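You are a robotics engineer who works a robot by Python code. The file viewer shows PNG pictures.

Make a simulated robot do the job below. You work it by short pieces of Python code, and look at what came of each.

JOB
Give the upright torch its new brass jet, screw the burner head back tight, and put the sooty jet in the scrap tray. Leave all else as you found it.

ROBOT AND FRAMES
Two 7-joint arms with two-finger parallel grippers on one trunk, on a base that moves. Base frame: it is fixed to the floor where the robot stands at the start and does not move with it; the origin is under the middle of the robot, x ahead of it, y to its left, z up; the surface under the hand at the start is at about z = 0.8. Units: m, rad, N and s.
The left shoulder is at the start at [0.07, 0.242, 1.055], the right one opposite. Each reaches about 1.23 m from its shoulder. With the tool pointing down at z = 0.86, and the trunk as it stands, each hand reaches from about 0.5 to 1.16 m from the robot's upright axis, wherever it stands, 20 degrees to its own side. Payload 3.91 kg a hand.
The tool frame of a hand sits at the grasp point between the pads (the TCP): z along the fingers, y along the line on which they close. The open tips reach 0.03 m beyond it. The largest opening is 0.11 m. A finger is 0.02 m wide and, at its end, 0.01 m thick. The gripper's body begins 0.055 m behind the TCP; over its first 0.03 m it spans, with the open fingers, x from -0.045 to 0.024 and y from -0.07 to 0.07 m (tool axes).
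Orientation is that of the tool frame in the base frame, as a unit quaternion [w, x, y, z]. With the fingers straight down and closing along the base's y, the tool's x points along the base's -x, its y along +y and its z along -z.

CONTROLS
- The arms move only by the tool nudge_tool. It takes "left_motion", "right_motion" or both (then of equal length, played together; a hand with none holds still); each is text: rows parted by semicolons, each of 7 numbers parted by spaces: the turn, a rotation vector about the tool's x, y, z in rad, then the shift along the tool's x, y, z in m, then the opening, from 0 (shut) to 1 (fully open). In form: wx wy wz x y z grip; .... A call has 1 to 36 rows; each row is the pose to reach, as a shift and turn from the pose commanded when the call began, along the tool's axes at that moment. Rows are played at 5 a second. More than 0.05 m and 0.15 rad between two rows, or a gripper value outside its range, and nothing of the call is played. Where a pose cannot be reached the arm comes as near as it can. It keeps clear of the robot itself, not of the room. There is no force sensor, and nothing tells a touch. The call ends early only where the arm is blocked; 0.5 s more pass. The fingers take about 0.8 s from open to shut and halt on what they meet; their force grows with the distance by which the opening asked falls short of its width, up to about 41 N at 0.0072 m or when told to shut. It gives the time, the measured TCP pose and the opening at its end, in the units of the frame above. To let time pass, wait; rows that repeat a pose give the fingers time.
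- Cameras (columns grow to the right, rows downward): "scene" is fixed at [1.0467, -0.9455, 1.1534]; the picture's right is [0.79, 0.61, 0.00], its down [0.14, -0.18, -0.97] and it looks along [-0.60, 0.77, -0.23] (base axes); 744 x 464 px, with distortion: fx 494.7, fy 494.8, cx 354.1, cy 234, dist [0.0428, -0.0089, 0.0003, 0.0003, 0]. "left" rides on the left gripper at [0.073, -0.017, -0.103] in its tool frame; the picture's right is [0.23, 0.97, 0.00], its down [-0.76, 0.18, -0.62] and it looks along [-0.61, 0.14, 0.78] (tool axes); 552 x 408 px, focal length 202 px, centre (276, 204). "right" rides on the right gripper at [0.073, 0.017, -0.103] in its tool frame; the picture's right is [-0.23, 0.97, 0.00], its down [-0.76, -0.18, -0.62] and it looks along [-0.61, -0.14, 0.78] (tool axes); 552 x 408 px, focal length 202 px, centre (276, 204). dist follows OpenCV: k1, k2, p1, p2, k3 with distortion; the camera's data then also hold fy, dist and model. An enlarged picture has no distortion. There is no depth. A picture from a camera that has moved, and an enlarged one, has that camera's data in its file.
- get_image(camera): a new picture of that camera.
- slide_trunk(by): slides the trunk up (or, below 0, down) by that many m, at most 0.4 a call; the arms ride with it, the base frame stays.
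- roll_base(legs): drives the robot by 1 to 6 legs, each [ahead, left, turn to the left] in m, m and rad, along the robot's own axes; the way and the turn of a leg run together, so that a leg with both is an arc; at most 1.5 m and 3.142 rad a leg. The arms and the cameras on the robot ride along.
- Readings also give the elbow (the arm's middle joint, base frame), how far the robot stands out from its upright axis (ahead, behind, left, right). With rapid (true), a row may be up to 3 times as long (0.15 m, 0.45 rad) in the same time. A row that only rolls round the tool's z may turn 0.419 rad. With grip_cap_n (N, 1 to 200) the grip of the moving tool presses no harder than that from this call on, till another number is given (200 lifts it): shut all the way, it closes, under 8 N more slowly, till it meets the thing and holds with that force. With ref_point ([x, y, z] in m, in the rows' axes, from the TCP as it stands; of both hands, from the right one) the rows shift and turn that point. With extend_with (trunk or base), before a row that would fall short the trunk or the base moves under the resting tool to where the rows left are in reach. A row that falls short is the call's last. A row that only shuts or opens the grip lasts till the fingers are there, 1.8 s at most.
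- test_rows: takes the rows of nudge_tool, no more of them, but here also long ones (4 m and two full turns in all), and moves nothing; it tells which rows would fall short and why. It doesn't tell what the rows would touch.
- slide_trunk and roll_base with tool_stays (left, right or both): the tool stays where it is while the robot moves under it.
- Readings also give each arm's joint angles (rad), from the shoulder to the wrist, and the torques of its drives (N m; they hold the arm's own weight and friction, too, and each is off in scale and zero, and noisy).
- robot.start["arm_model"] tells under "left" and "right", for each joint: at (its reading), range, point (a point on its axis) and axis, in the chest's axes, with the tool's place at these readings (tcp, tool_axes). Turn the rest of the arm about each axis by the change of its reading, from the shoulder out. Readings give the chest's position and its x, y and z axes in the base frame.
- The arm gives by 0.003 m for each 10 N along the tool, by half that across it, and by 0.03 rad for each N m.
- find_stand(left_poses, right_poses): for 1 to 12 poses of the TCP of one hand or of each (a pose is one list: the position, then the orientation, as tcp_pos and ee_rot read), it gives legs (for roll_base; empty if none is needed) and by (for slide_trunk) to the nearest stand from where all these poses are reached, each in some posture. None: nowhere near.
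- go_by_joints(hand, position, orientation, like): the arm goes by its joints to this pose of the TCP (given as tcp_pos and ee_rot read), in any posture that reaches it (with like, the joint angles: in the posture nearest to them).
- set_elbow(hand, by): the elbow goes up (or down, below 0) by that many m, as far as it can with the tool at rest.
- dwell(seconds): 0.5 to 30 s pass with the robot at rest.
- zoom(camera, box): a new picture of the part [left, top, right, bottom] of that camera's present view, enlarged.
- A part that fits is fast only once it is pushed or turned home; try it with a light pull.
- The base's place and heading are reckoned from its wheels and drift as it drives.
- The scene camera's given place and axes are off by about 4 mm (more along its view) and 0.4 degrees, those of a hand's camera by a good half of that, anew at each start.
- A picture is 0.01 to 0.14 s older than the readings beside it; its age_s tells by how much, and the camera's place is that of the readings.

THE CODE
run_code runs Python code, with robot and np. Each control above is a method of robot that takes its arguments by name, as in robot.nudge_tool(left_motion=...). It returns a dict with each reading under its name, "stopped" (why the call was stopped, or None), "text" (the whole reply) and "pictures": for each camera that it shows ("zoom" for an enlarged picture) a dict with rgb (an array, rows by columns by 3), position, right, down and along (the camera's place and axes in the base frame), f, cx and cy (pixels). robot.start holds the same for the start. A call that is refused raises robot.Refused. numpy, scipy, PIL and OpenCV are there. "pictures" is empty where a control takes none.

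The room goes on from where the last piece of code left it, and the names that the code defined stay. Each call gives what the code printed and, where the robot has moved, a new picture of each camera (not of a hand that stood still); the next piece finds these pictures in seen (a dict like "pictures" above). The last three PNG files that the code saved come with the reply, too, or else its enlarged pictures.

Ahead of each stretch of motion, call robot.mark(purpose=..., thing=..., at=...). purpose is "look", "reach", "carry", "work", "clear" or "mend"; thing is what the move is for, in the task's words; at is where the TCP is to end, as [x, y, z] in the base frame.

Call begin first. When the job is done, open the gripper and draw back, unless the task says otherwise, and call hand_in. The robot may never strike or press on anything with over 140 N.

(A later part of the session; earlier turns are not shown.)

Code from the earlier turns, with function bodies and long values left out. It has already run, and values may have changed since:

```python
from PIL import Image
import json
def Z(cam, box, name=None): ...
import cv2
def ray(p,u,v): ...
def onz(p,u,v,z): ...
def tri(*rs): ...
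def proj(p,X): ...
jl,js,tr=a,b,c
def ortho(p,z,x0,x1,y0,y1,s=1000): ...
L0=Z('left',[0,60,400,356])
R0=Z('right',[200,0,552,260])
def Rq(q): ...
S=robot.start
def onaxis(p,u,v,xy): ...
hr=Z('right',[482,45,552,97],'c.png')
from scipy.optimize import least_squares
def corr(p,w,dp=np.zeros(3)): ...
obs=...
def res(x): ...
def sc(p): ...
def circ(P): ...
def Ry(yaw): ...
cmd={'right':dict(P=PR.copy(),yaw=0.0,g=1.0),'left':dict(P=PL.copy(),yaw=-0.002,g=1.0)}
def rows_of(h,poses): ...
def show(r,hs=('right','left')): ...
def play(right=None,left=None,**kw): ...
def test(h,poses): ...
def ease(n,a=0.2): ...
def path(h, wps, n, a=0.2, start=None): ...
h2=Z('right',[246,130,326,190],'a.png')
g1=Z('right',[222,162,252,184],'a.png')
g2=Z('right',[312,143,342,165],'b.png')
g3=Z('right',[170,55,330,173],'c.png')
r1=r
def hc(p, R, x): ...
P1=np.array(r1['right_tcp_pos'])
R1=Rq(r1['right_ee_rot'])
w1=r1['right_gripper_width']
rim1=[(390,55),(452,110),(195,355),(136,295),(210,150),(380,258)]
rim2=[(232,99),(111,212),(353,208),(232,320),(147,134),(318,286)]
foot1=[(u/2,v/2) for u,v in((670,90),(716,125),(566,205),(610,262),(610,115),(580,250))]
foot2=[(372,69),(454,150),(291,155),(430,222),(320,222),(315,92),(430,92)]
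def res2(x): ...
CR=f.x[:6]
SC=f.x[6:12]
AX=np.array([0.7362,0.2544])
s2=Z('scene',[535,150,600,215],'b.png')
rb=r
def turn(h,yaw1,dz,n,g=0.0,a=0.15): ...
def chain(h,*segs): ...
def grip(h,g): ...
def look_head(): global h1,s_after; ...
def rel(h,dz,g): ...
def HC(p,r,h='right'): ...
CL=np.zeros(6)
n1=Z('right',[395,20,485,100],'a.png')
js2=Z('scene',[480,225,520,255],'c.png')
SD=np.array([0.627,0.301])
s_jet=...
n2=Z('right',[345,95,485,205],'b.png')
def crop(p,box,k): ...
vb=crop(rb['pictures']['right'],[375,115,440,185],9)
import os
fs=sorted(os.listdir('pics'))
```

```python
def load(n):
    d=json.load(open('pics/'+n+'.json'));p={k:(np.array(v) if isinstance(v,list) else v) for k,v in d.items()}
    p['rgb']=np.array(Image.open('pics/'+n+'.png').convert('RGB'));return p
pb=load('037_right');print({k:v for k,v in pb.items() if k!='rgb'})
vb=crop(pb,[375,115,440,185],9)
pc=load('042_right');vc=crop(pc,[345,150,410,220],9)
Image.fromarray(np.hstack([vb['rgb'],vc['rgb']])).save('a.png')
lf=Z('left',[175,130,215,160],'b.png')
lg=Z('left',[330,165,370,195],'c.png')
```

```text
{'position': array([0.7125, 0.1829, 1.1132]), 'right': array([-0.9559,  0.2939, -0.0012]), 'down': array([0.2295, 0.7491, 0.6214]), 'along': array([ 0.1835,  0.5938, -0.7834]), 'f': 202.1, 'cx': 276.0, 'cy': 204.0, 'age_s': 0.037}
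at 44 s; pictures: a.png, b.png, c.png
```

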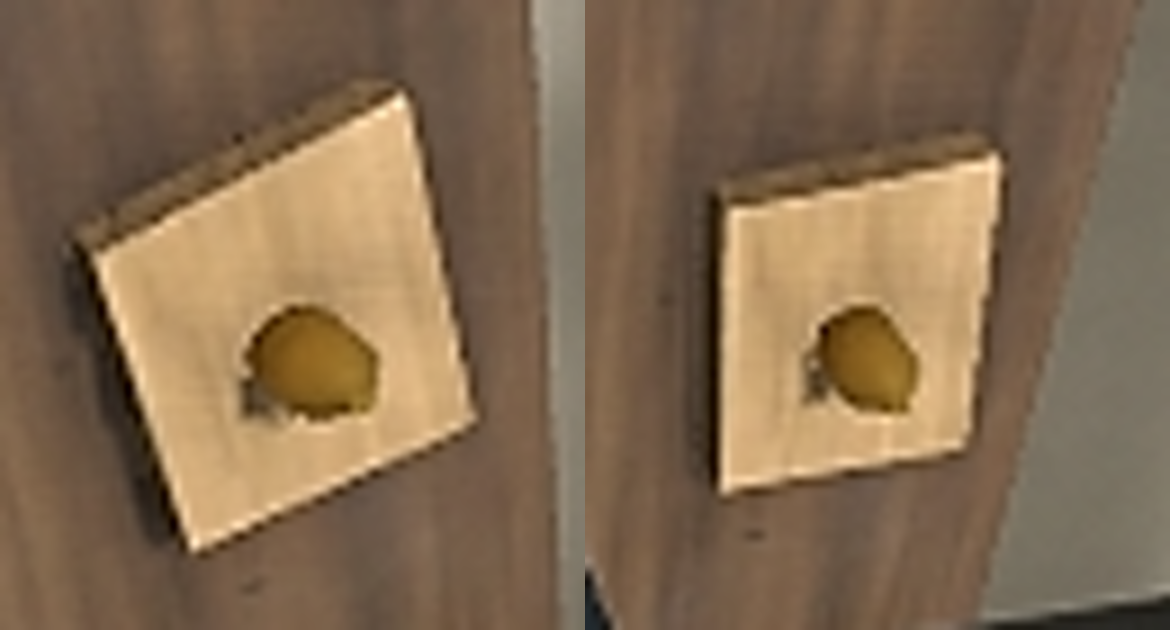

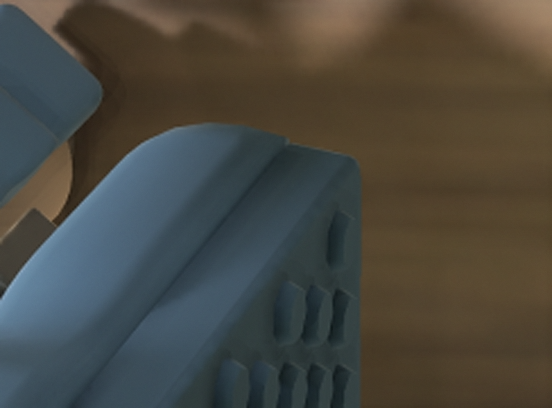

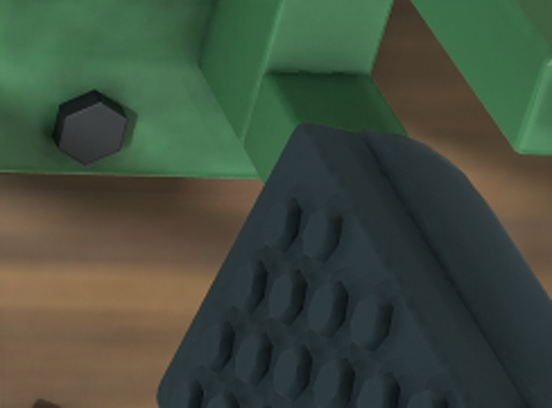

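```python
def axes(p): return np.c_[p['right'],p['down'],p['along']]
MOUNT={h:(Rq(S[h+'_ee_rot']).T@axes(S['pictures'][h]), np.array([0.073,0.017 if h=='right' else -0.017,-0.103])) for h in('right','left')}
def toolpose(p,h):
    R=axes(p)@np.linalg.inv(MOUNT[h][0]);u,_,vt=np.linalg.svd(R);R=u@vt
    return p['position']-R@MOUNT[h][1],R
def HC(p,h='right',C=None):
    if C is None: C=CR if h=='right' else CL
    return hc(p,toolpose(p,h)[1],C)
names=['c1','c2','c3','c4','tip']
X0={'c1':[0.591,0.345,0.811],'c2':[0.571,0.411,0.811],'c3':[0.524,0.397,0.811],'c4':[0.543,0.331,0.811],'tip':[0.557,0.371,0.836]}
views={ # view: (hand, list of (pic,name,uv,sigma px))
 'vb':('right',[(vb,'c1',(94,260),3),(vb,'c2',(193,556),3),(vb,'c3',(478,421),3),(vb,'c4',(406,90),3)]),
 'vc':('right',[(vc,'c1',(727-585,208),3),(vc,'c2',(721-585,496),3),(vc,'c3',(968-585,444),3),(vc,'c4',(1003-585,152),3)]),
 'n1':('right',[(n1,'c1',(98,262),2),(n1,'c2',(286,392),2),(n1,'c3',(466,187),2),(n1,'c4',(270,26),2),(n1,'tip',(346,235),1)]),
 'n2':('right',[(n2,'c1',(48,283),2),(n2,'c2',(303,385),2),(n2,'c3',(511,191),2),(n2,'c4',(222,40),2),(n2,'tip',(345,303),1)]),
 'jl':('left',[(jl,'c1',(174,292),2),(jl,'c2',(399,279),2),(jl,'c3',(360,102),2),(jl,'c4',(121,117),2),(jl,'tip',(239,226),1)]),
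 'start':('right',[]),'r1':('right',[])}
scobs=[(js2,'c1',(516,364),3),(js2,'c2',(544,268),3),(js2,'c3',(268,244),3),(js2,'c4',(224,338),3),(js2,'tip',(397,170),2)]
tips=[('right',g1,-1,w1,(252,154)),('right',g2,1,w1,(160,173)),('right',R0,1,0.1098,(244,225)),('left',lf,-1,0.1097,(360,158)),('left',lg,1,0.1097,(299,123))]
def unpack(x):
    d={};i=0
    for k,n in [('CR',6),('CL',6),('SC',6),('tor',5),('fing',3)]+[(k,3) for k in names]+[('v'+k,6) for k in views]:
        d[k]=x[i:i+n];i+=n
    return d
def res3(x):
    d=unpack(x);o=[];C={'right':d['CR'],'left':d['CL']}
    def cam(p,v):
        h=views[v][0];return corr(HC(p,h,C[h]),d['v'+v][:3],d['v'+v][3:])
    for v,(h,l) in views.items():
        for p,n,uv,sg in l: o+=list((proj(cam(p,v),d[n])-uv)/sg)
        o+=list(d['v'+v][:3]/0.0015)+list(d['v'+v][3:]/0.0006)
    s=d['SC']
    for p,n,uv,sg in scobs: o+=list((proj(corr(p,s[:3],s[3:]),d[n])-uv)/sg)
    ax=d['tor'][:2];zt,rt,rf=d['tor'][2:]
    for p,v,pts,z,rr in((hr,'start',rim1,zt,rt),(h2,'r1',rim2,zt,rt),(R0,'start',foot1,0.805,rf),(g3,'r1',foot2,0.805,rf)):
        q=cam(p,v);o+=[(np.linalg.norm(onz(q,u,v_,z)[:2]-ax)-rr)/(0.0003 if z>0.9 else 0.0015) for u,v_ in pts]
    fx,dw,fz=d['fing']
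    for h,p,sy,w,uv in tips:
        P,R=toolpose(p,h);o+=list((proj(HC(p,h,C[h]),P+R@[fx,sy*(w/2+dw),fz])-uv)/p['f']*0.15/0.0004)
    o+=list(np.concatenate([proj(corr(p,s[:3],s[3:]),X)-uv for p,X,uv in obs])/5)
    q=corr(s2_,s[:3],s[3:])
    o+=list((proj(q,[*ax,zt])-(350,181))/1.5)+list((proj(q,P1+R1@[0,0,0.03])-(358.5,117))/2.5)
    for h in C: o+=list(C[h][:3]/0.004)+list(C[h][3:]/0.0025)
    o+=list(s[:3]/0.007)+list(s[3:]/0.004)+[(rt-0.015)/0.0003,(fx-0.0095)/0.001,dw/0.001,(fz-0.0295)/0.001]
    o+=[(d[n][2]-d['c1'][2])/0.0002 for n in('c2','c3','c4')]+list((d['tip'][:2]-np.mean([d[n][:2] for n in names[:4]],0))/0.002)
    return np.array(o)
s2_=s2
x0=np.r_[CR,np.zeros(6),SC,AX,1.026,0.015,0.04,0.0095,0,0.0295,np.concatenate([X0[n] for n in names]),np.zeros(6*len(views))]
f=least_squares(res3,x0,x_scale=0.001);D=unpack(f.x)
for k,v in D.items(): print(k,v)
print(np.round(f.fun,1))
```

```text
CR [ 0.0033 -0.0013  0.0011  0.003  -0.0012 -0.0014]
CL [ 0.0021 -0.0014  0.0005  0.0007 -0.0006 -0.0014]
SC [ 0.0032  0.0045 -0.0063  0.0006  0.0011 -0.0005]
tor [0.7361 0.2545 1.026  0.015  0.0399]
fing [0.0109 0.0008 0.0297]
c1 [0.5908 0.3446 0.8116]
c2 [0.5713 0.4118 0.8117]
c3 [0.5236 0.3974 0.8117]
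c4 [0.5432 0.3304 0.8115]
tip [0.5573 0.371  0.8363]
vvb [-0.     -0.0009 -0.0009  0.0004  0.0002 -0.0002]
vvc [ 0.0006  0.0003 -0.0004 -0.0001  0.0004  0.0001]
vn1 [ 0.0004  0.0004  0.0002 -0.0001 -0.      0.0002]
vn2 [-0.0003  0.0001  0.0002 -0.0001 -0.0003 -0.0001]
vjl [-0.0004 -0.0003  0.      0.0001 -0.0001  0.0001]
vstart [-0.0005  0.0007  0.0009 -0.0007  0.      0.    ]
vr1 [ 0.0001 -0.0007 -0.0003  0.0007 -0.     -0.0001]
[-0.2 -0.8 -0.1 -0.4 -0.3  0.4  0.1  0.8 -0.  -0.6 -0.6  0.7  0.3 -0.3
 -0.1  0.9  0.2 -1.6 -0.1  0.5  0.1  0.6  0.4  0.2 -0.2 -0.1  0.6  0.2
 -0.3 -0.   0.3  0.6  0.4  0.2 -0.5 -0.5  0.1 -0.1  0.2  0.3  0.1 -0.2
 -0.1  0.4 -0.3 -0.2  0.6  0.1 -0.2 -0.4  0.1 -0.1 -0.1  0.2 -0.2  0.1
  0.2 -0.2 -0.5 -0.2  0.5 -0.1  0.5  0.2 -0.3  0.2 -0.8 -0.   0.  -0.1
 -0.3 -0.2  0.   0.1 -0.2  0.2 -0.4  0.5  0.6 -1.2  0.1  0.1  0.1 -0.5
 -0.2  1.2 -0.  -0.2 -0.3 -1.3  0.2  0.7 -0.5  1.3  0.4 -0.6 -0.1  0.1
 -0.3 -0.3  0.2  0.1  0.   0.1  0.2  0.1  0.3  0.  -0.6 -0.  -0.1  0.9
 -0.8 -0.3 -0.2 -0.2 -0.3 -0.   0.4  0.4 -0.6  0.6  0.2  0.7 -0.5  0.3
 -0.5  0.2  1.3  0.1 -0.3  0.   0.2 -0.3  0.3 -0.   0.1 -0.1  0.6  0.5
  0.1  0.1 -0.1  0.3 -0.3  0.1  0.   0.5 -0.2 -0.   0.1 -0.2 -1.2  0.8
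 -0.3  0.3  1.2 -0.5 -0.6  0.5 -0.4  0.1  0.3 -0.3 -0.5  0.5  0.6 -0.9
  0.1  0.3 -0.1 -0.1  1.4  0.8  0.2  0.3  0.4 -0.4  0.1 -0. ]
at 44 s; pictures: none, as the robot has not moved
```

```python
CR,CL,SC=D['CR'].copy(),D['CL'].copy(),D['SC'].copy()
NJ=D['tip'][:2].copy(); AX=np.array([0.7361,0.2545])
robot.mark(purpose='clear',thing='burner head',at=[*SD,0.90])
ps=chain('right',lambda:rel('right',-0.001,0.0),lambda:grip('right',0.46))
r=play(right=ps); r_rel=r
hrel=Z('right',[226,130,346,240],'a.png')
ps=path('right',[(0.30,[*SD,0.895],0.9,0.46),(0.5,[*(SD+NJ)/2,0.908],0.9,0.42),(0.70,[*NJ,0.89],0.9,0.32),(1,[*NJ,0.8445],0.9,0.32)],14,a=0.25)
for p_ in ps: print(p_[0],end=' ')
t=test('right',ps)
if 'every row' in t['text']:
    robot.mark(purpose='reach',thing='new brass jet',at=[*NJ,0.8445])
    r=play(right=ps)
    h1=Z('right',[226,110,346,200],'b.png')
    s_set=Z('scene',[480,215,540,270],'c.png')
```

```text
stopped None clock 44.7
right pos [0.6262, 0.3018, 0.844] err [-0.0008  0.0008  0.001 ] rot err [0.0001 0.0045 0.0023] w 0.0504 
  q [1.623, -0.007, -1.649, 1.621, -1.525, 1.485, -2.417] 
  tau [40.28, 0.44, 24.31, -3.39, 0.01, -0.26, -0.51] elbow [0.6088, -0.202, 1.075]
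right max step 0.0273 0.0
[0.627 0.301 0.849] [0.627  0.301  0.8601] [0.627  0.301  0.8748] [0.627  0.301  0.8882] [0.6259 0.3021 0.8974] [0.611  0.3171 0.9047] [0.5921 0.3361 0.908 ] [0.5732 0.3551 0.9031] [0.5584 0.37   0.8929] [0.5573 0.371  0.8826] [0.5573 0.371  0.8703] [0.5573 0.371  0.8581] [0.5573 0.371  0.8492] [0.5573 0.371  0.8445] every row is in reach
stopped None clock 47.8
right pos [0.5562, 0.3736, 0.8449] err [-0.0011  0.0026  0.0004] rot err [0.0001 0.0045 0.0023] w 0.0354 
  q [1.627, -0.141, -1.642, 1.609, -1.522, 1.485, -2.297] 
  tau [37.51, 0.36, 24.81, -2.59, -0.1, -0.23, -0.59] elbow [0.5999, -0.1298, 1.0801]
at 48 s; pictures: scene, right, a.png, b.png, c.png
```

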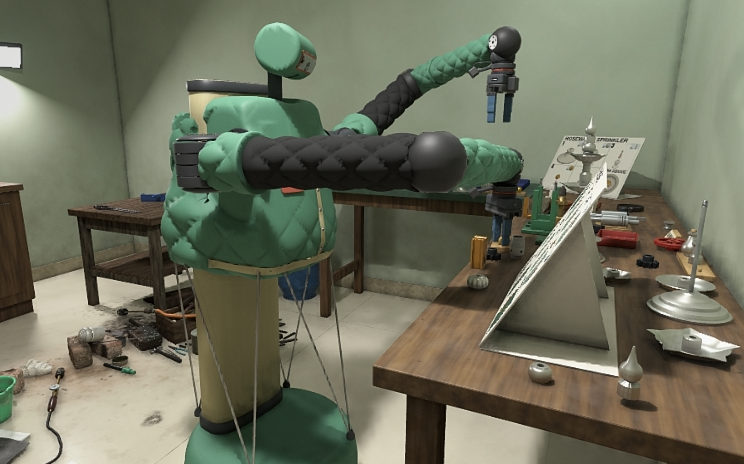

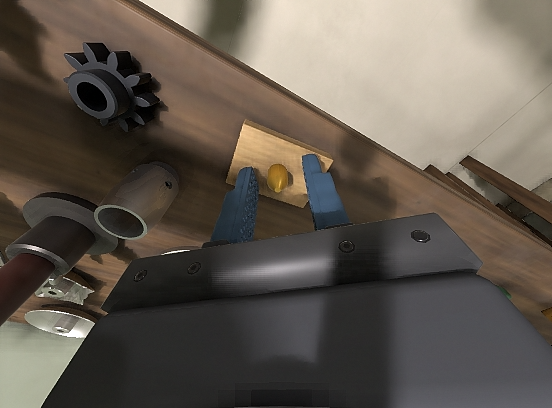

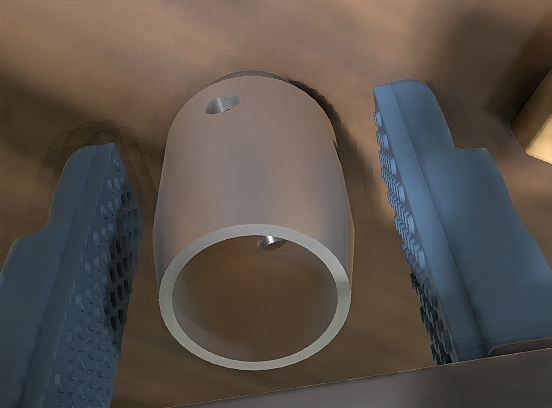

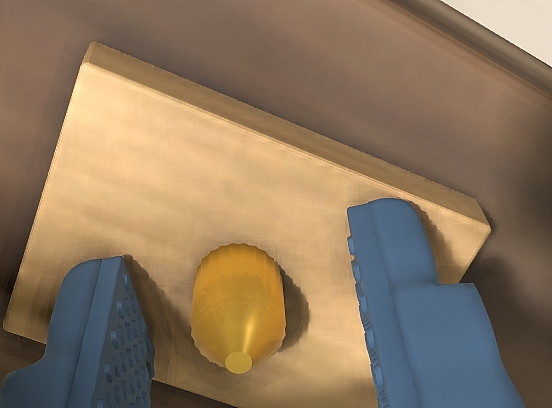

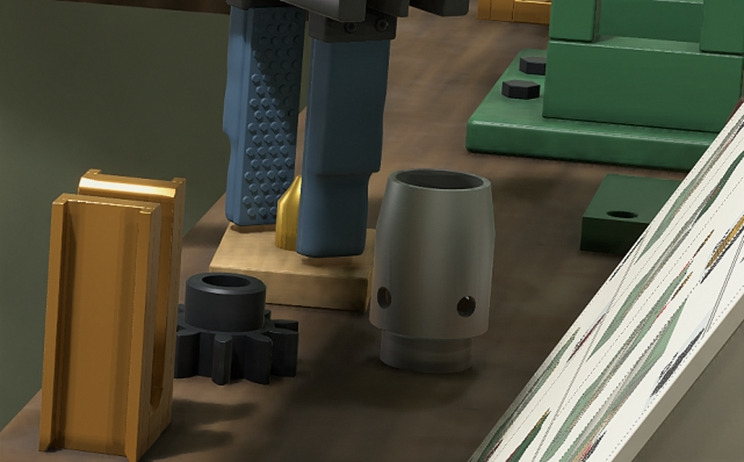

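```python
def intool(p,h,u,v,zt):
    q=HC(p,h);P,R=toolpose(p,h);o,d=ray(q,u,v);o=R.T@(o-P);d=R.T@d
    return o+d*(zt-o[2])/d[2]
Pm=np.array(r['right_tcp_pos']);r_pre=r;h_pre=h1
print('jet tip in tool',intool(h1,'right',238,363,Pm[2]-0.8363),'world',onz(HC(h1),238,363,0.8363))
print('block c4',onz(HC(h1),492,229,0.8116),D['c4'],'c1',onz(HC(h1),83,64,0.8116),D['c1'],'c2',onz(HC(h1),3,329,0.8116),D['c2'])
print(r['text'])
cmd['left']['P']=np.array(r['left_tcp_pos'])
psL=path('left',[(0.5,[0.63,0.34,1.18],-1.85,0.66),(0.75,[0.725,0.262,1.14],-2.8,0.45),(1,[*AX,1.055],-3.6,0.32)],20,a=0.2)
test('left',psL)
test('left',psL[3::4]+[([*AX,1.011],y,.3) for y in np.arange(-3.6,1.9,0.3)])
```

```text
jet tip in tool [-0.0001 -0.0017  0.0086] world [0.5592 0.3728 0.8363]
block c4 [0.5252 0.3996 0.8116] [0.5432 0.3304 0.8115] c1 [0.545  0.3321 0.8116] [0.5908 0.3446 0.8116] c2 [0.5928 0.346  0.8116] [0.5713 0.4118 0.8117]
clock: 47.8
left_tcp_pos: [0.4717, 0.5164, 1.1734]
left_ee_rot: [-0.001, 0.001, 1.0, -0.001]
left_gripper_width: 0.1097
left_joint angles: [0.367, 2.007, 0.058, 2.129, 2.152, -1.703, 0.529]
left_joint torques: [14.31, 37.46, 14.59, -12.29, -0.49, -0.31, 0.11]
left_elbow: [0.0224, 0.7319, 1.2809]
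right_tcp_pos: [0.5562, 0.3736, 0.8449]
right_ee_rot: [-0.002, -0.436, 0.9, 0.001]
right_gripper_width: 0.0354
right_joint angles: [1.627, -0.141, -1.642, 1.609, -1.522, 1.485, -2.297]
right_joint torques: [37.51, 0.36, 24.81, -2.59, -0.1, -0.23, -0.59]
right_elbow: [0.5999, -0.1298, 1.0801]
right joints allow a turn about the tool's z of: [5.411, -0.698]
trunk travel left (down, up): [-0.5, 0.44]
robot x, y, heading: [-0.003, -0.0009, -0.003]
stands out: [0.679, 0.27, 0.837, 0.314]
chest position: [0.0072, 0.0048, 1.0532]
chest axes: [[1.0, 0.0, -0.007], [0.0, 1.0, -0.006], [0.007, 0.006, 1.0]]
left max step 0.0371 0.228
every row is in reach
every row is in reach
at 48 s; pictures: scene
```

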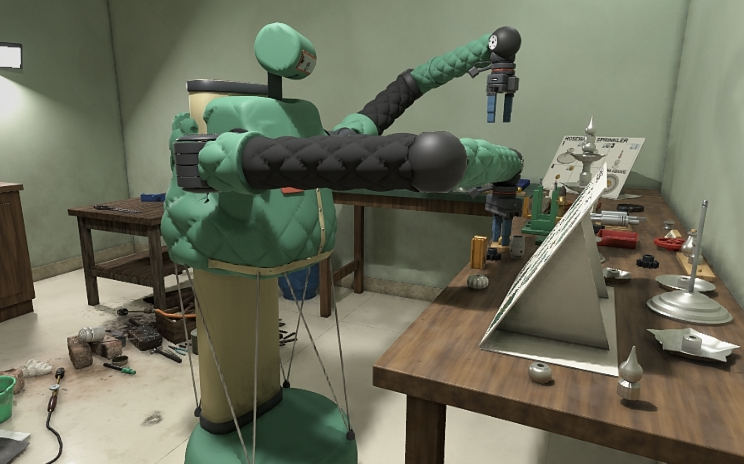

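```python
c=cmd['right'];Pn=c['P']+Ry(c['yaw'])@[0,-0.0015,0.0007]
psR=[(Pn,0.9,0.32)]*2+[(Pn,0.9,0.0)]*18
robot.mark(purpose='reach',thing='sooty jet',at=[*AX,1.011])
r=play(right=psR,left=psL); r_l1=r
l1=Z('left',[216,100,336,190],'a.png')
s3=Z('scene',[535,150,600,215],'b.png')
hg=Z('right',[226,130,346,220],'c.png')
```

```text
Traceback (most recent call last):
  File "code33", line 5, in <module>
    r=play(right=psR,left=psL); r_l1=r
  File "code10", line 21, in play
    r=robot.nudge_tool(**a,**kw)
Refused: row 3 steps farther than a row can; nothing moved
at 48 s; pictures: scene
```

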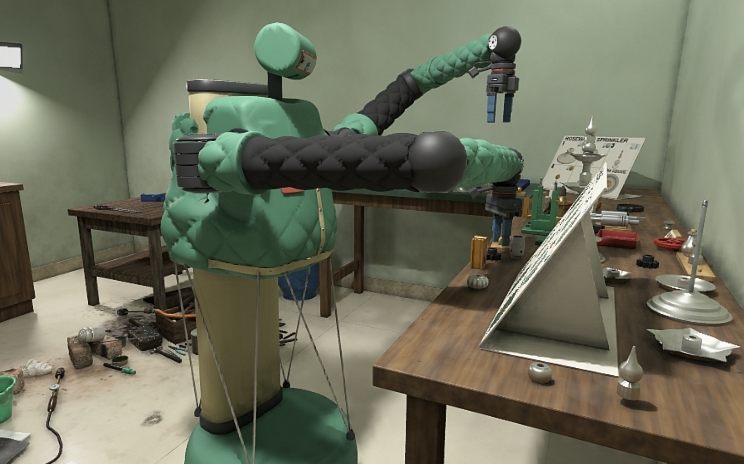

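```python
psL=path('left',[(0.5,[0.63,0.34,1.18],-1.8,0.66),(0.75,[0.725,0.262,1.14],-2.7,0.45),(1,[*AX,1.055],-3.55,0.32)],27,a=0.1)
psR=[(Pn,0.9,0.32)]*2+[(Pn,0.9,0.0)]*25
robot.mark(purpose='reach',thing='sooty jet',at=[*AX,1.011])
r=play(right=psR,left=psL); r_l1=r
l1=Z('left',[216,100,336,190],'a.png')
s3=Z('scene',[535,150,600,215],'b.png')
hg=Z('right',[226,130,346,220],'c.png')
```

```text
left max step 0.0254 0.145
stopped None clock 54.7
right pos [0.5582, 0.3702, 0.8426] err [-0.0003  0.0001 -0.0012] rot err [-0.0017  0.0036  0.0023] w 0.0141 
  q [1.627, -0.141, -1.644, 1.609, -1.524, 1.485, -2.295] 
  tau [38.41, -0.88, 24.34, -3.8, 0.2, -0.16, -0.6] elbow [0.5974, -0.1314, 1.0809]
left pos [0.7344, 0.2545, 1.0558] err [-0.0017  0.      0.0008] rot err [0.0004 0.002  0.0015] w 0.035 
  q [-0.831, 2.344, 0.984, 1.857, 2.033, -1.429, -2.672] 
  tau [45.02, 15.58, 17.05, -10.64, -0.49, -0.31, 0.15] elbow [0.3777, 0.6073, 1.309]
at 55 s; pictures: scene, right, left, a.png, b.png, c.png
```

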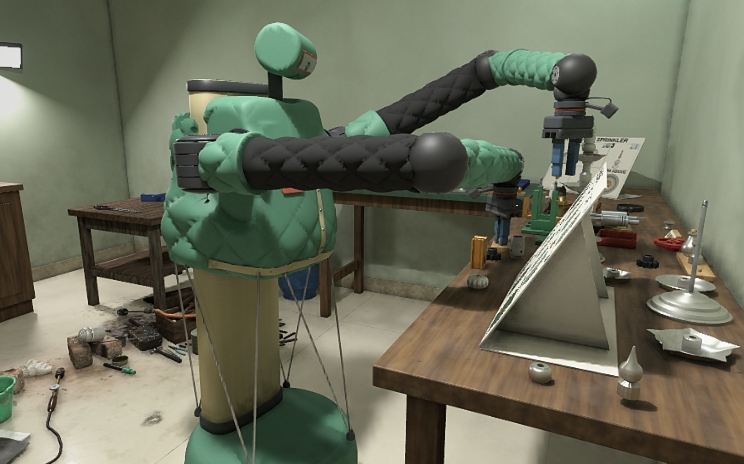

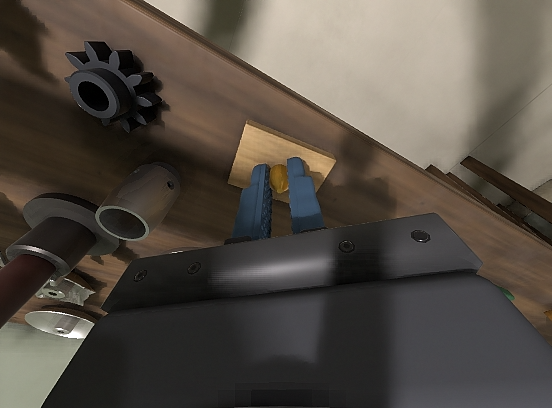

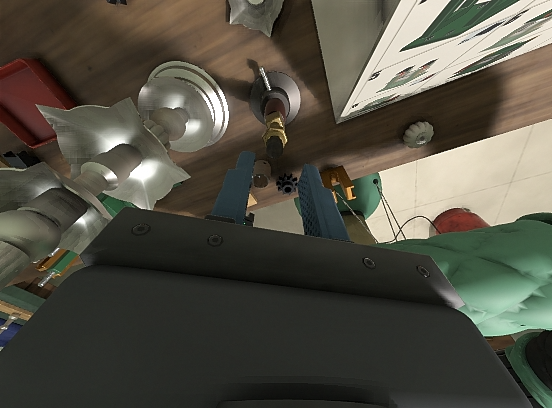

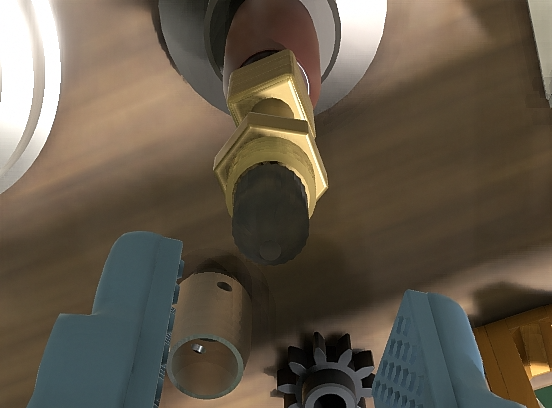

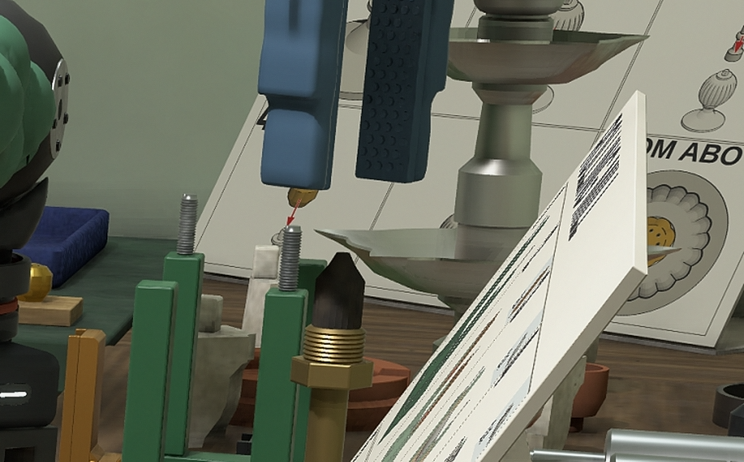

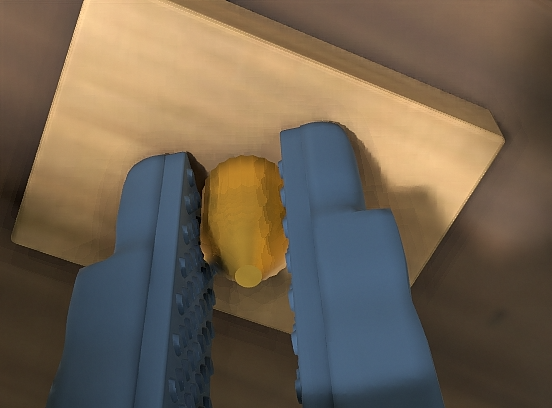

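```python
l2=Z('left',[255,125,295,165],'a.png')
print('old jet tip in tool',intool(l1,'left',270,249,0.053), 'world', onz(HC(l1,'left'),270,249,1.0025))
P,R=toolpose(l1,'left');print(P)
fx,dw,fz=D['fing']
for sy in(-1,1): print(proj(HC(l1,'left'),P+R@[fx,sy*(0.035/2+dw),fz]))
print('new jet in right tool',intool(hg,'right',248,276,0.8438-0.8363))
```

```text
old jet tip in tool [ 0.0021 -0.0025  0.053 ] world [0.7375 0.2564 1.0025]
[0.7345 0.2551 1.0551]
[182.6249 241.3595]
[406.2146 289.9591]
new jet in right tool [-0.0003 -0.0003  0.0075]
at 55 s; pictures: a.png
```

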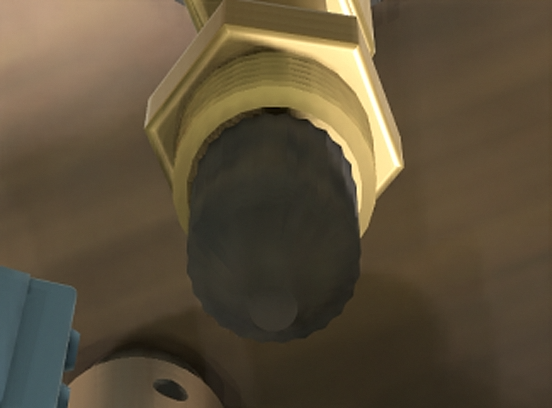

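```python
Pl=cmd['left']['P']+[0.0022,0.0007,0];Pl[2]=1.0112
robot.mark(purpose='reach',thing='sooty jet',at=list(Pl))
r=play(left=path('left',[(1,Pl,-3.7,0.25)],5,a=0.3))
l1=Z('left',[216,130,336,220],'a.png')
s3=Z('scene',[545,170,585,215],'b.png')
```

```text
left max step 0.0112 0.038
stopped None clock 56.0
left pos [0.737, 0.2554, 1.0106] err [-0.0013  0.0002 -0.0006] rot err [ 0.0011  0.0038 -0.0009] w 0.0282 
  q [-0.897, 2.33, 0.988, 1.878, 1.972, -1.391, -2.805] 
  tau [45.6, 14.97, 17.34, -9.99, -0.58, -0.21, 0.15] elbow [0.3912, 0.6153, 1.2872]
at 56 s; pictures: scene, left, a.png, b.png
```

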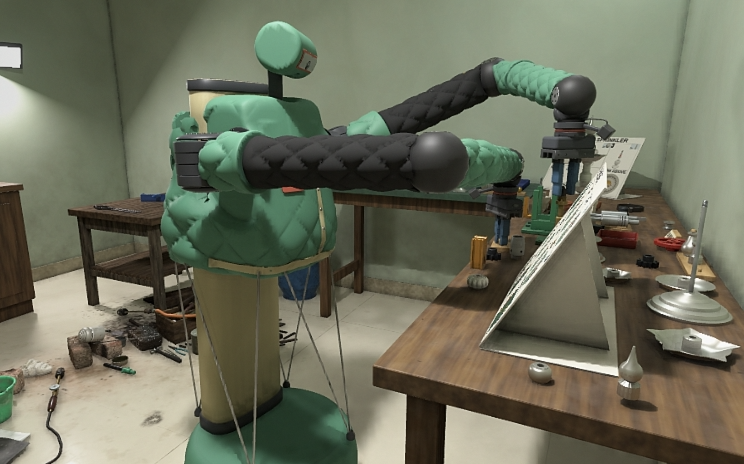

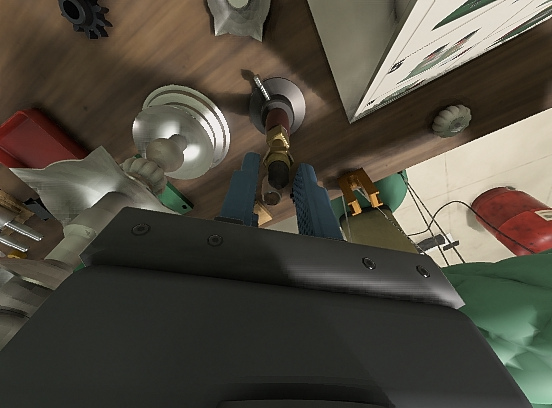

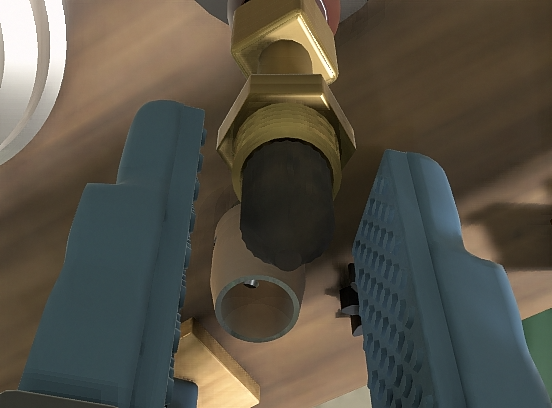

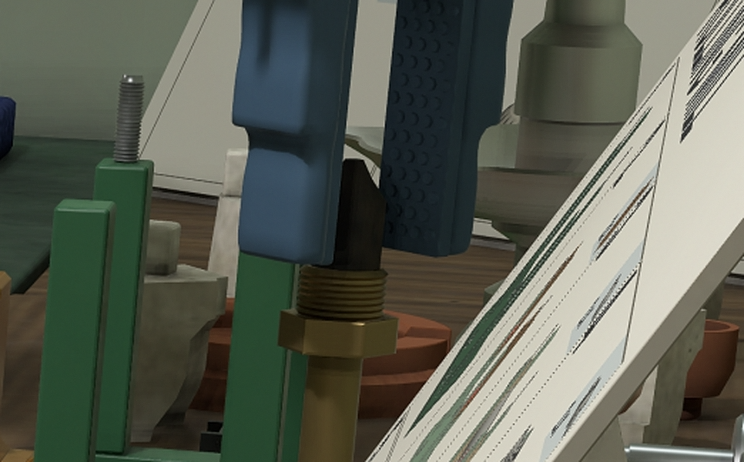

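```python
Pl=cmd['left']['P']+[-0.0015,-0.0002,0.0003]
robot.mark(purpose='work',thing='sooty jet',at=list(Pl+[0,0,0.003]))
ps=chain('left',lambda:[(Pl,-3.7,0.25)],lambda:grip('left',0.0),lambda:turn('left',1.75,0.003,16))
t=test('left',ps)
def look_jet(h='left'):
    global l1,s3
    l1=Z(h,[216,130,336,220],'a.png')
    s3=Z('scene',[545,170,585,215])
    Image.fromarray(np.hstack([s_jet['rgb'][:,150:600],s3['rgb'][:,150:600]])).save('b.png')
if 'every row' in t['text']:
    r=play(left=ps); look_jet()
```

```text
max roll 0.38202719753259484
every row is in reach
stopped None clock 60.4
left pos [0.7363, 0.2555, 1.012] err [-0.0005  0.0005 -0.0025] rot err [0.0028 0.0003 0.0077] w 0.0139 
  q [-0.723, 2.435, 0.737, 1.883, 2.107, -1.234, 2.578] 
  tau [47.67, 18.46, 20.1, -11.09, 0.62, 0.54, 0.1] elbow [0.3737, 0.5746, 1.3601]
at 60 s; pictures: scene, left, a.png, b.png
```

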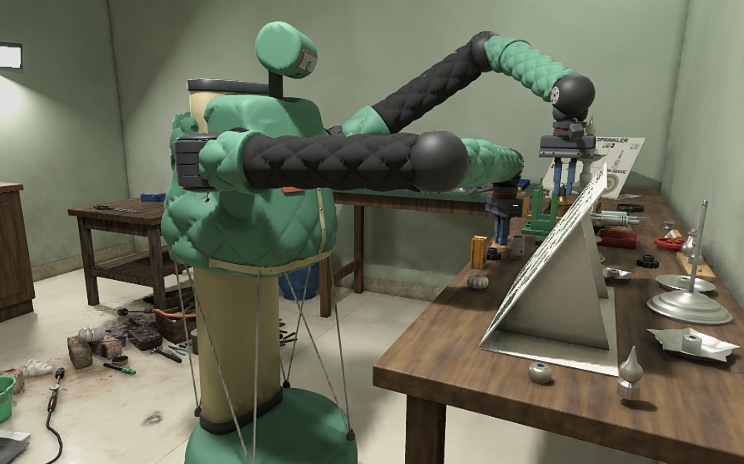

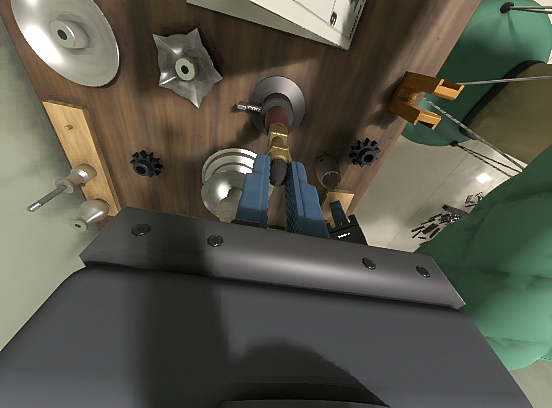

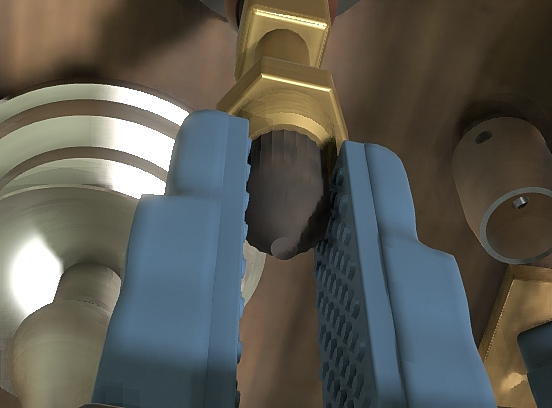

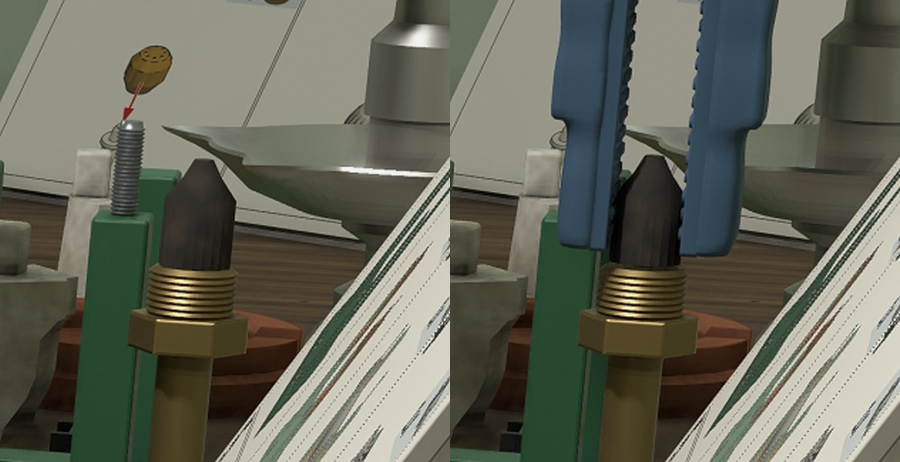

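```python
def unscrewL():
    ps=chain('left',lambda:rel('left',-0.002,0.24),lambda:turn('left',-3.7,0.0,16,g=0.24),lambda:grip('left',0.0),lambda:turn('left',1.95,0.003,16))
    robot.mark(purpose='work',thing='sooty jet',at=list(ps[-1][0]))
    return play(left=ps)
r=unscrewL(); look_jet()
```

```text
max roll 0.38202719753259484
max roll 0.3960465442310387
stopped None clock 68.7
left pos [0.7369, 0.2565, 1.0142] err [ 0.0001  0.0015 -0.0013] rot err [0.0028 0.0005 0.0034] w 0.0139 
  q [-0.684, 2.463, 0.684, 1.883, 2.145, -1.201, 2.745] 
  tau [47.96, 17.38, 16.44, -11.92, 0.25, -0.54, 0.15] elbow [0.3683, 0.5671, 1.376]
at 69 s; pictures: scene, left, a.png, b.png
```

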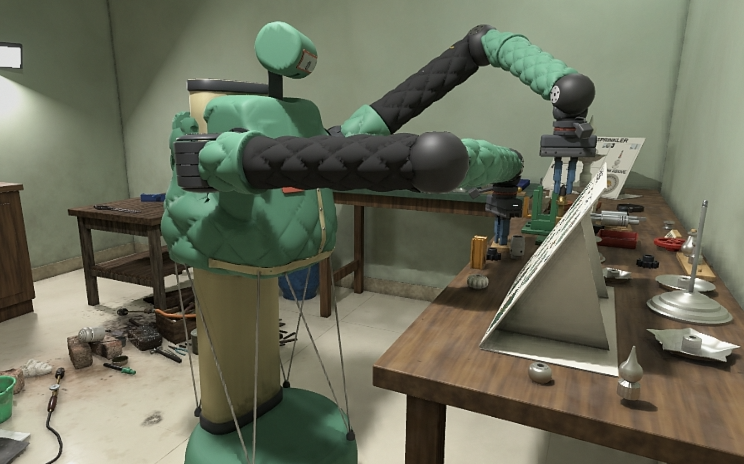

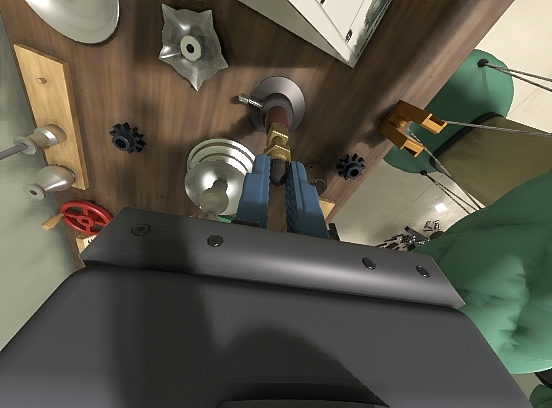

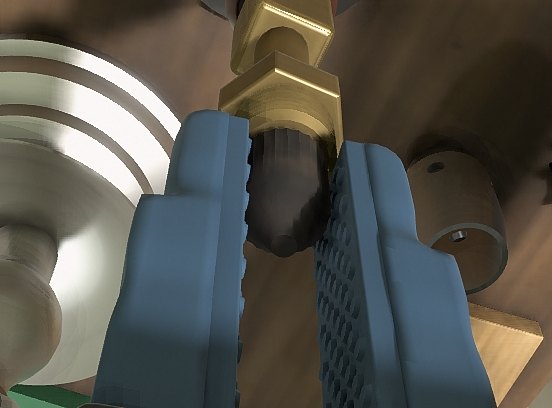

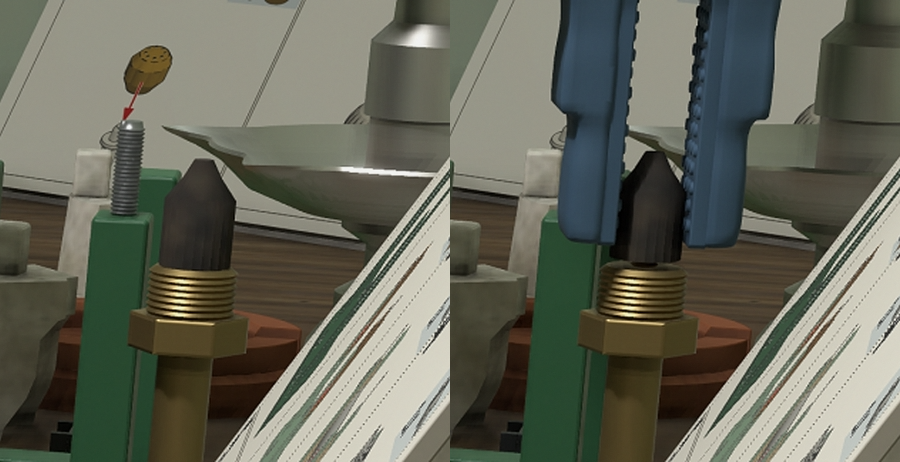

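```python
cmd_l2=dict(cmd['left'])
r=unscrewL(); look_jet()
```

```text
max roll 0.3960465442310387
max roll 0.3960465442310387
stopped None clock 76.8
left pos [0.7355, 0.2555, 1.0147] err [-0.0013  0.0005 -0.0018] rot err [0.0028 0.0005 0.005 ] w 0.0139 
  q [-0.684, 2.466, 0.681, 1.883, 2.15, -1.197, 2.747] 
  tau [46.78, 17.18, 17.35, -12.59, 0.09, -0.09, 0.1] elbow [0.367, 0.5627, 1.3772]
at 77 s; pictures: scene, a.png, b.png
```

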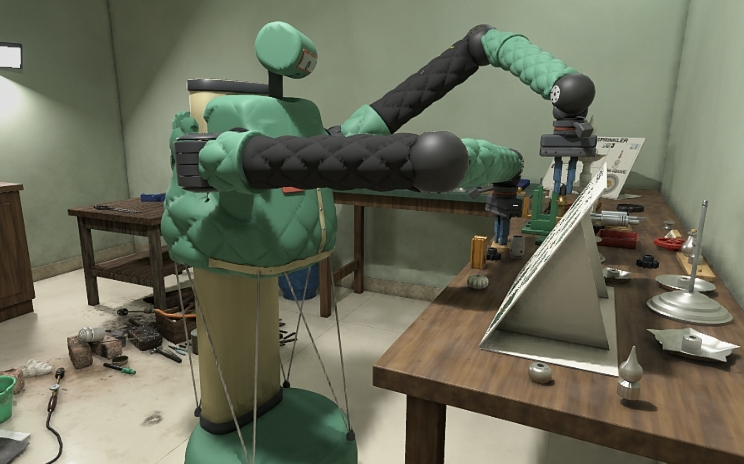

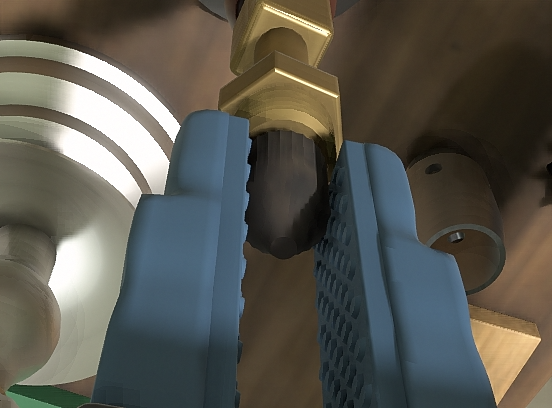

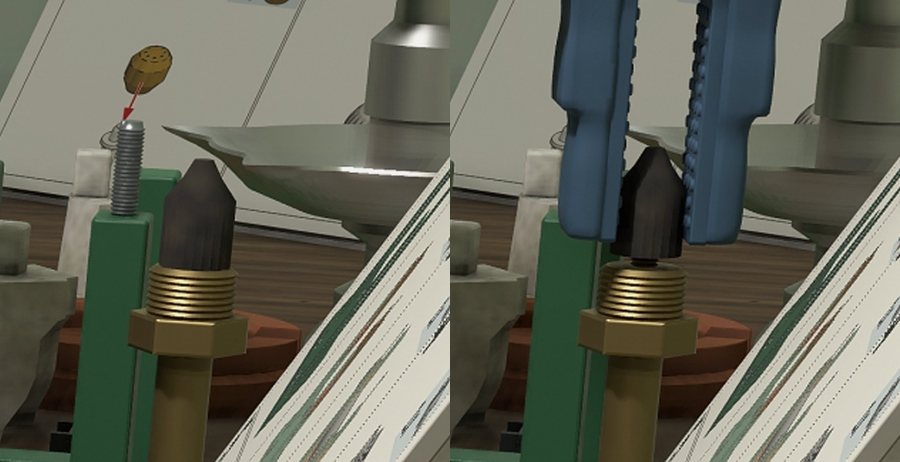

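```python
r=unscrewL(); look_jet()
```

```text
max roll 0.3960465442310387
max roll 0.3960465442310387
stopped None clock 84.9
left pos [0.7368, 0.2557, 1.0186] err [0.     0.0007 0.0011] rot err [-0.0017  0.0011 -0.0022] w 0.0138 
  q [-0.679, 2.466, 0.682, 1.878, 2.157, -1.203, 2.733] 
  tau [44.73, 16.09, 14.47, -12.38, -0.52, -0.19, 0.1] elbow [0.3666, 0.5607, 1.3754]
at 85 s; pictures: scene, left, a.png, b.png
```

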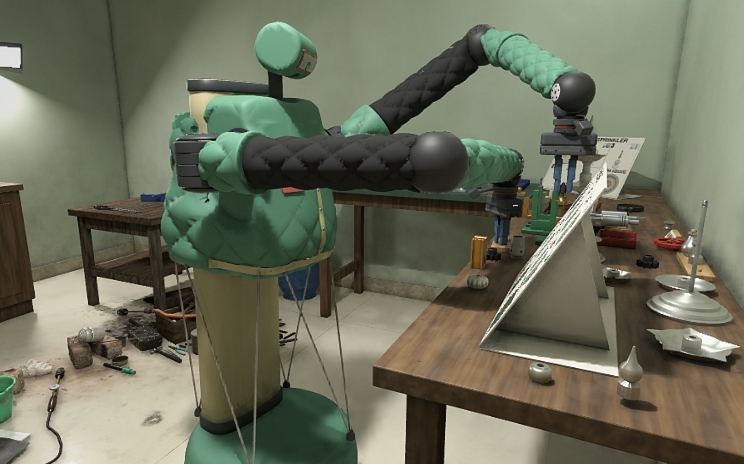

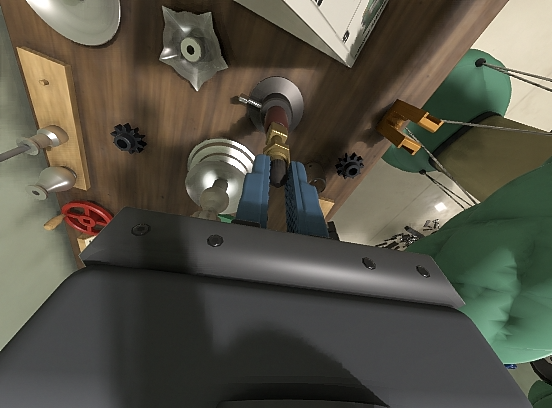

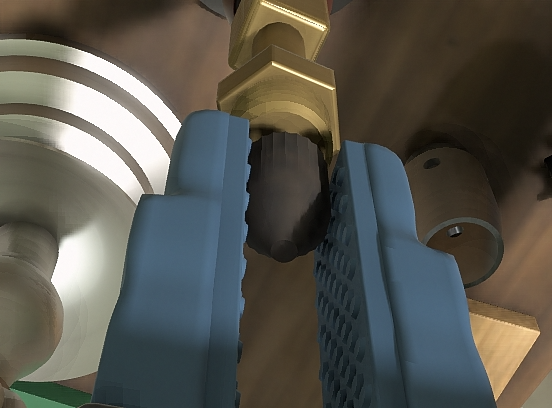

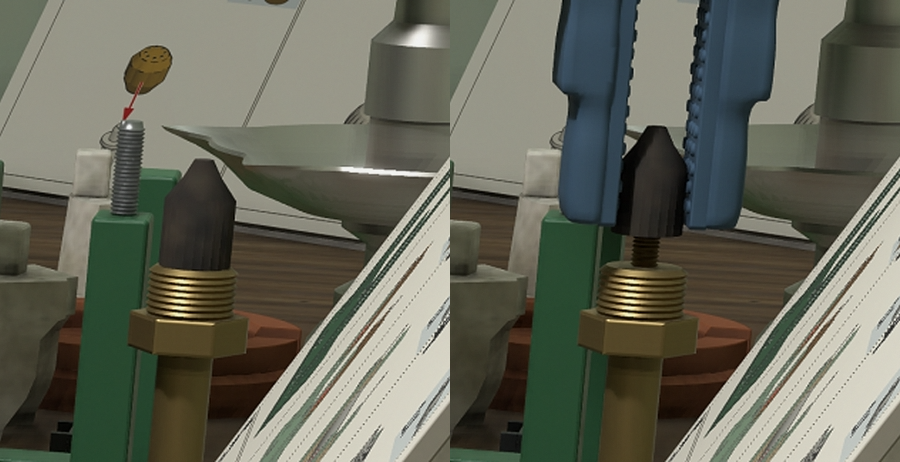

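```python
print('tray rim pts',[onz(HC(L0,'left'),*proj(L0,onz(S['pictures']['left'],u,v,0.8)),0.825) for u,v in((271,201),(313,203),(309,233),(268,231))])
A=cmd['left']['P'][:2].copy();TR=np.array([0.795,0.635])
psL=path('left',[(0.13,[*A,1.05],1.95,0),(0.33,[0.70,0.285,1.145],1.95,0),(0.50,[0.655,0.39,1.185],1.95,0),(0.68,[0.68,0.525,1.17],1.95,0),(0.85,[0.765,0.615,1.09],1.95,0),(1,[*TR,0.99],1.95,0)],24,a=0.15)
B=cmd['right']['P'][:2].copy();AXR=np.array([0.7362,0.2544])
psR=path('right',[(0.14,[*B,0.868],0.9,0),(0.40,[0.574,0.350,0.96],0.9,0),(0.64,[0.632,0.292,1.03],0.9,0),(0.84,[0.715,0.258,1.048],0.9,0),(0.92,[*AXR,1.042],0.9,0),(1,[*AXR,1.028],0.9,0)],19,a=0.2)
c=cmd['right'];psR=[(c['P'],c['yaw'],0.0)]*17+psR
psL=psL+[psL[-1]]*12
t=robot.test_rows(left_motion=rows_of('left',psL),right_motion=rows_of('right',psR));print(t['text'])
for a_,b_ in zip(psL,psR): print(a_[0],b_[0])
```

```text
tray rim pts [array([0.7405, 0.5634, 0.825 ]), array([0.7203, 0.6814, 0.825 ]), array([0.8401, 0.7103, 0.825 ]), array([0.8613, 0.5796, 0.825 ])]
left max step 0.0464 0.0
right max step 0.0311 0.0
every row is in reach
[0.7368 0.255  1.0198] [0.5585 0.3701 0.8438]
[0.7368 0.255  1.0252] [0.5585 0.3701 0.8438]
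[0.7368 0.255  1.035 ] [0.5585 0.3701 0.8438]
[0.7368 0.255  1.0488] [0.5585 0.3701 0.8438]
[0.734  0.2568 1.0676] [0.5585 0.3701 0.8438]
[0.726  0.2623 1.0921] [0.5585 0.3701 0.8438]
[0.7152 0.2706 1.1176] [0.5585 0.3701 0.8438]
[0.7038 0.281  1.1392] [0.5585 0.3701 0.8438]
[0.6918 0.2957 1.1547] [0.5585 0.3701 0.8438]
[0.6757 0.3227 1.1693] [0.5585 0.3701 0.8438]
[0.6612 0.3564 1.1805] [0.5585 0.3701 0.8438]
[0.655  0.3902 1.185 ] [0.5585 0.3701 0.8438]
[0.6572 0.4245 1.1838] [0.5585 0.3701 0.8438]
[0.6632 0.4617 1.1804] [0.5585 0.3701 0.8438]
[0.6716 0.498  1.1753] [0.5585 0.3701 0.8438]
[0.6818 0.5295 1.1688] [0.5585 0.3701 0.8438]
[0.7024 0.5595 1.1539] [0.5585 0.3701 0.8438]
[0.7309 0.5875 1.1302] [0.5585 0.3701 0.8459]
[0.7566 0.6087 1.1029] [0.5585 0.3701 0.8507]
[0.7717 0.62   1.0762] [0.5585 0.3701 0.8597]
[0.7833 0.6283 1.0467] [0.5586 0.3699 0.8734]
[0.7907 0.6332 1.0194] [0.5605 0.3674 0.8932]
[0.794  0.6348 1.0001] [0.5641 0.3625 0.9168]
[0.795 0.635 0.99 ] [0.569  0.3562 0.9411]
[0.795 0.635 0.99 ] [0.5748 0.349  0.9626]
[0.795 0.635 0.99 ] [0.5848 0.3369 0.9835]
[0.795 0.635 0.99 ] [0.5996 0.3203 1.004 ]
[0.795 0.635 0.99 ] [0.6174 0.3031 1.0211]
[0.795 0.635 0.99 ] [0.6366 0.2892 1.0319]
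[0.795 0.635 0.99 ] [0.662  0.2765 1.0397]
[0.795 0.635 0.99 ] [0.6904 0.2652 1.0456]
[0.795 0.635 0.99 ] [0.7146 0.2581 1.048 ]
[0.795 0.635 0.99 ] [0.734  0.2547 1.0442]
[0.795 0.635 0.99 ] [0.7362 0.2544 1.038 ]
[0.795 0.635 0.99 ] [0.7362 0.2544 1.0318]
[0.795 0.635 0.99 ] [0.7362 0.2544 1.028 ]
at 85 s; pictures: scene
```

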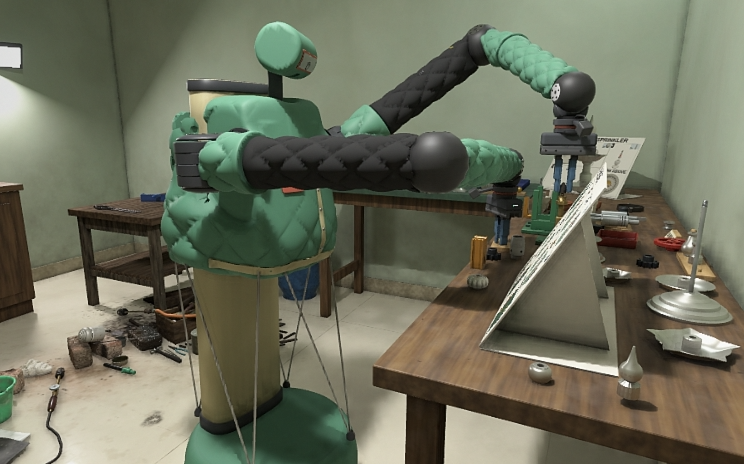

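```python
robot.mark(purpose='carry',thing='sooty jet',at=[*TR,0.99])
r=play(left=psL[:24]); r_tray=r
ltray=Z('left',[176,60,376,208],'a.png')
s_bare=Z('scene',[545,170,585,215])
robot.mark(purpose='carry',thing='new brass jet',at=[*AXR,1.028])
r=play(right=path('right',[(1,[*B,0.866],0.9,0)],4,a=0.3))
s_l=Z('scene',[480,215,530,260])
Image.fromarray(np.hstack([s_bare['rgb'][:,150:600],s_l['rgb'][:,100:600]])).save('b.png')
hg=Z('right',[226,130,346,220],'c.png')
```

```text
stopped None clock 90.2
left pos [0.793, 0.6363, 0.9911] err [-0.002   0.0013  0.0011] rot err [-0.0017  0.0011  0.0078] w 0.0138 
  q [-0.703, 2.129, 0.541, 1.471, 2.011, -1.384, 2.149] 
  tau [41.82, 31.32, 17.16, -10.18, -0.49, -0.28, 0.1] elbow [0.2902, 0.6932, 1.2676]
right max step 0.0071 0.0
stopped None clock 91.4
right pos [0.5593, 0.371, 0.8664] err [0.0008 0.0009 0.0004] rot err [-0.0017  0.0036  0.0023] w 0.0141 
  q [1.646, -0.136, -1.623, 1.613, -1.504, 1.503, -2.299] 
  tau [37.03, 0.5, 23.32, -3.59, 0.1, -0.2, -0.57] elbow [0.5991, -0.1345, 1.092]
at 91 s; pictures: scene, right, left, a.png, b.png, c.png
```

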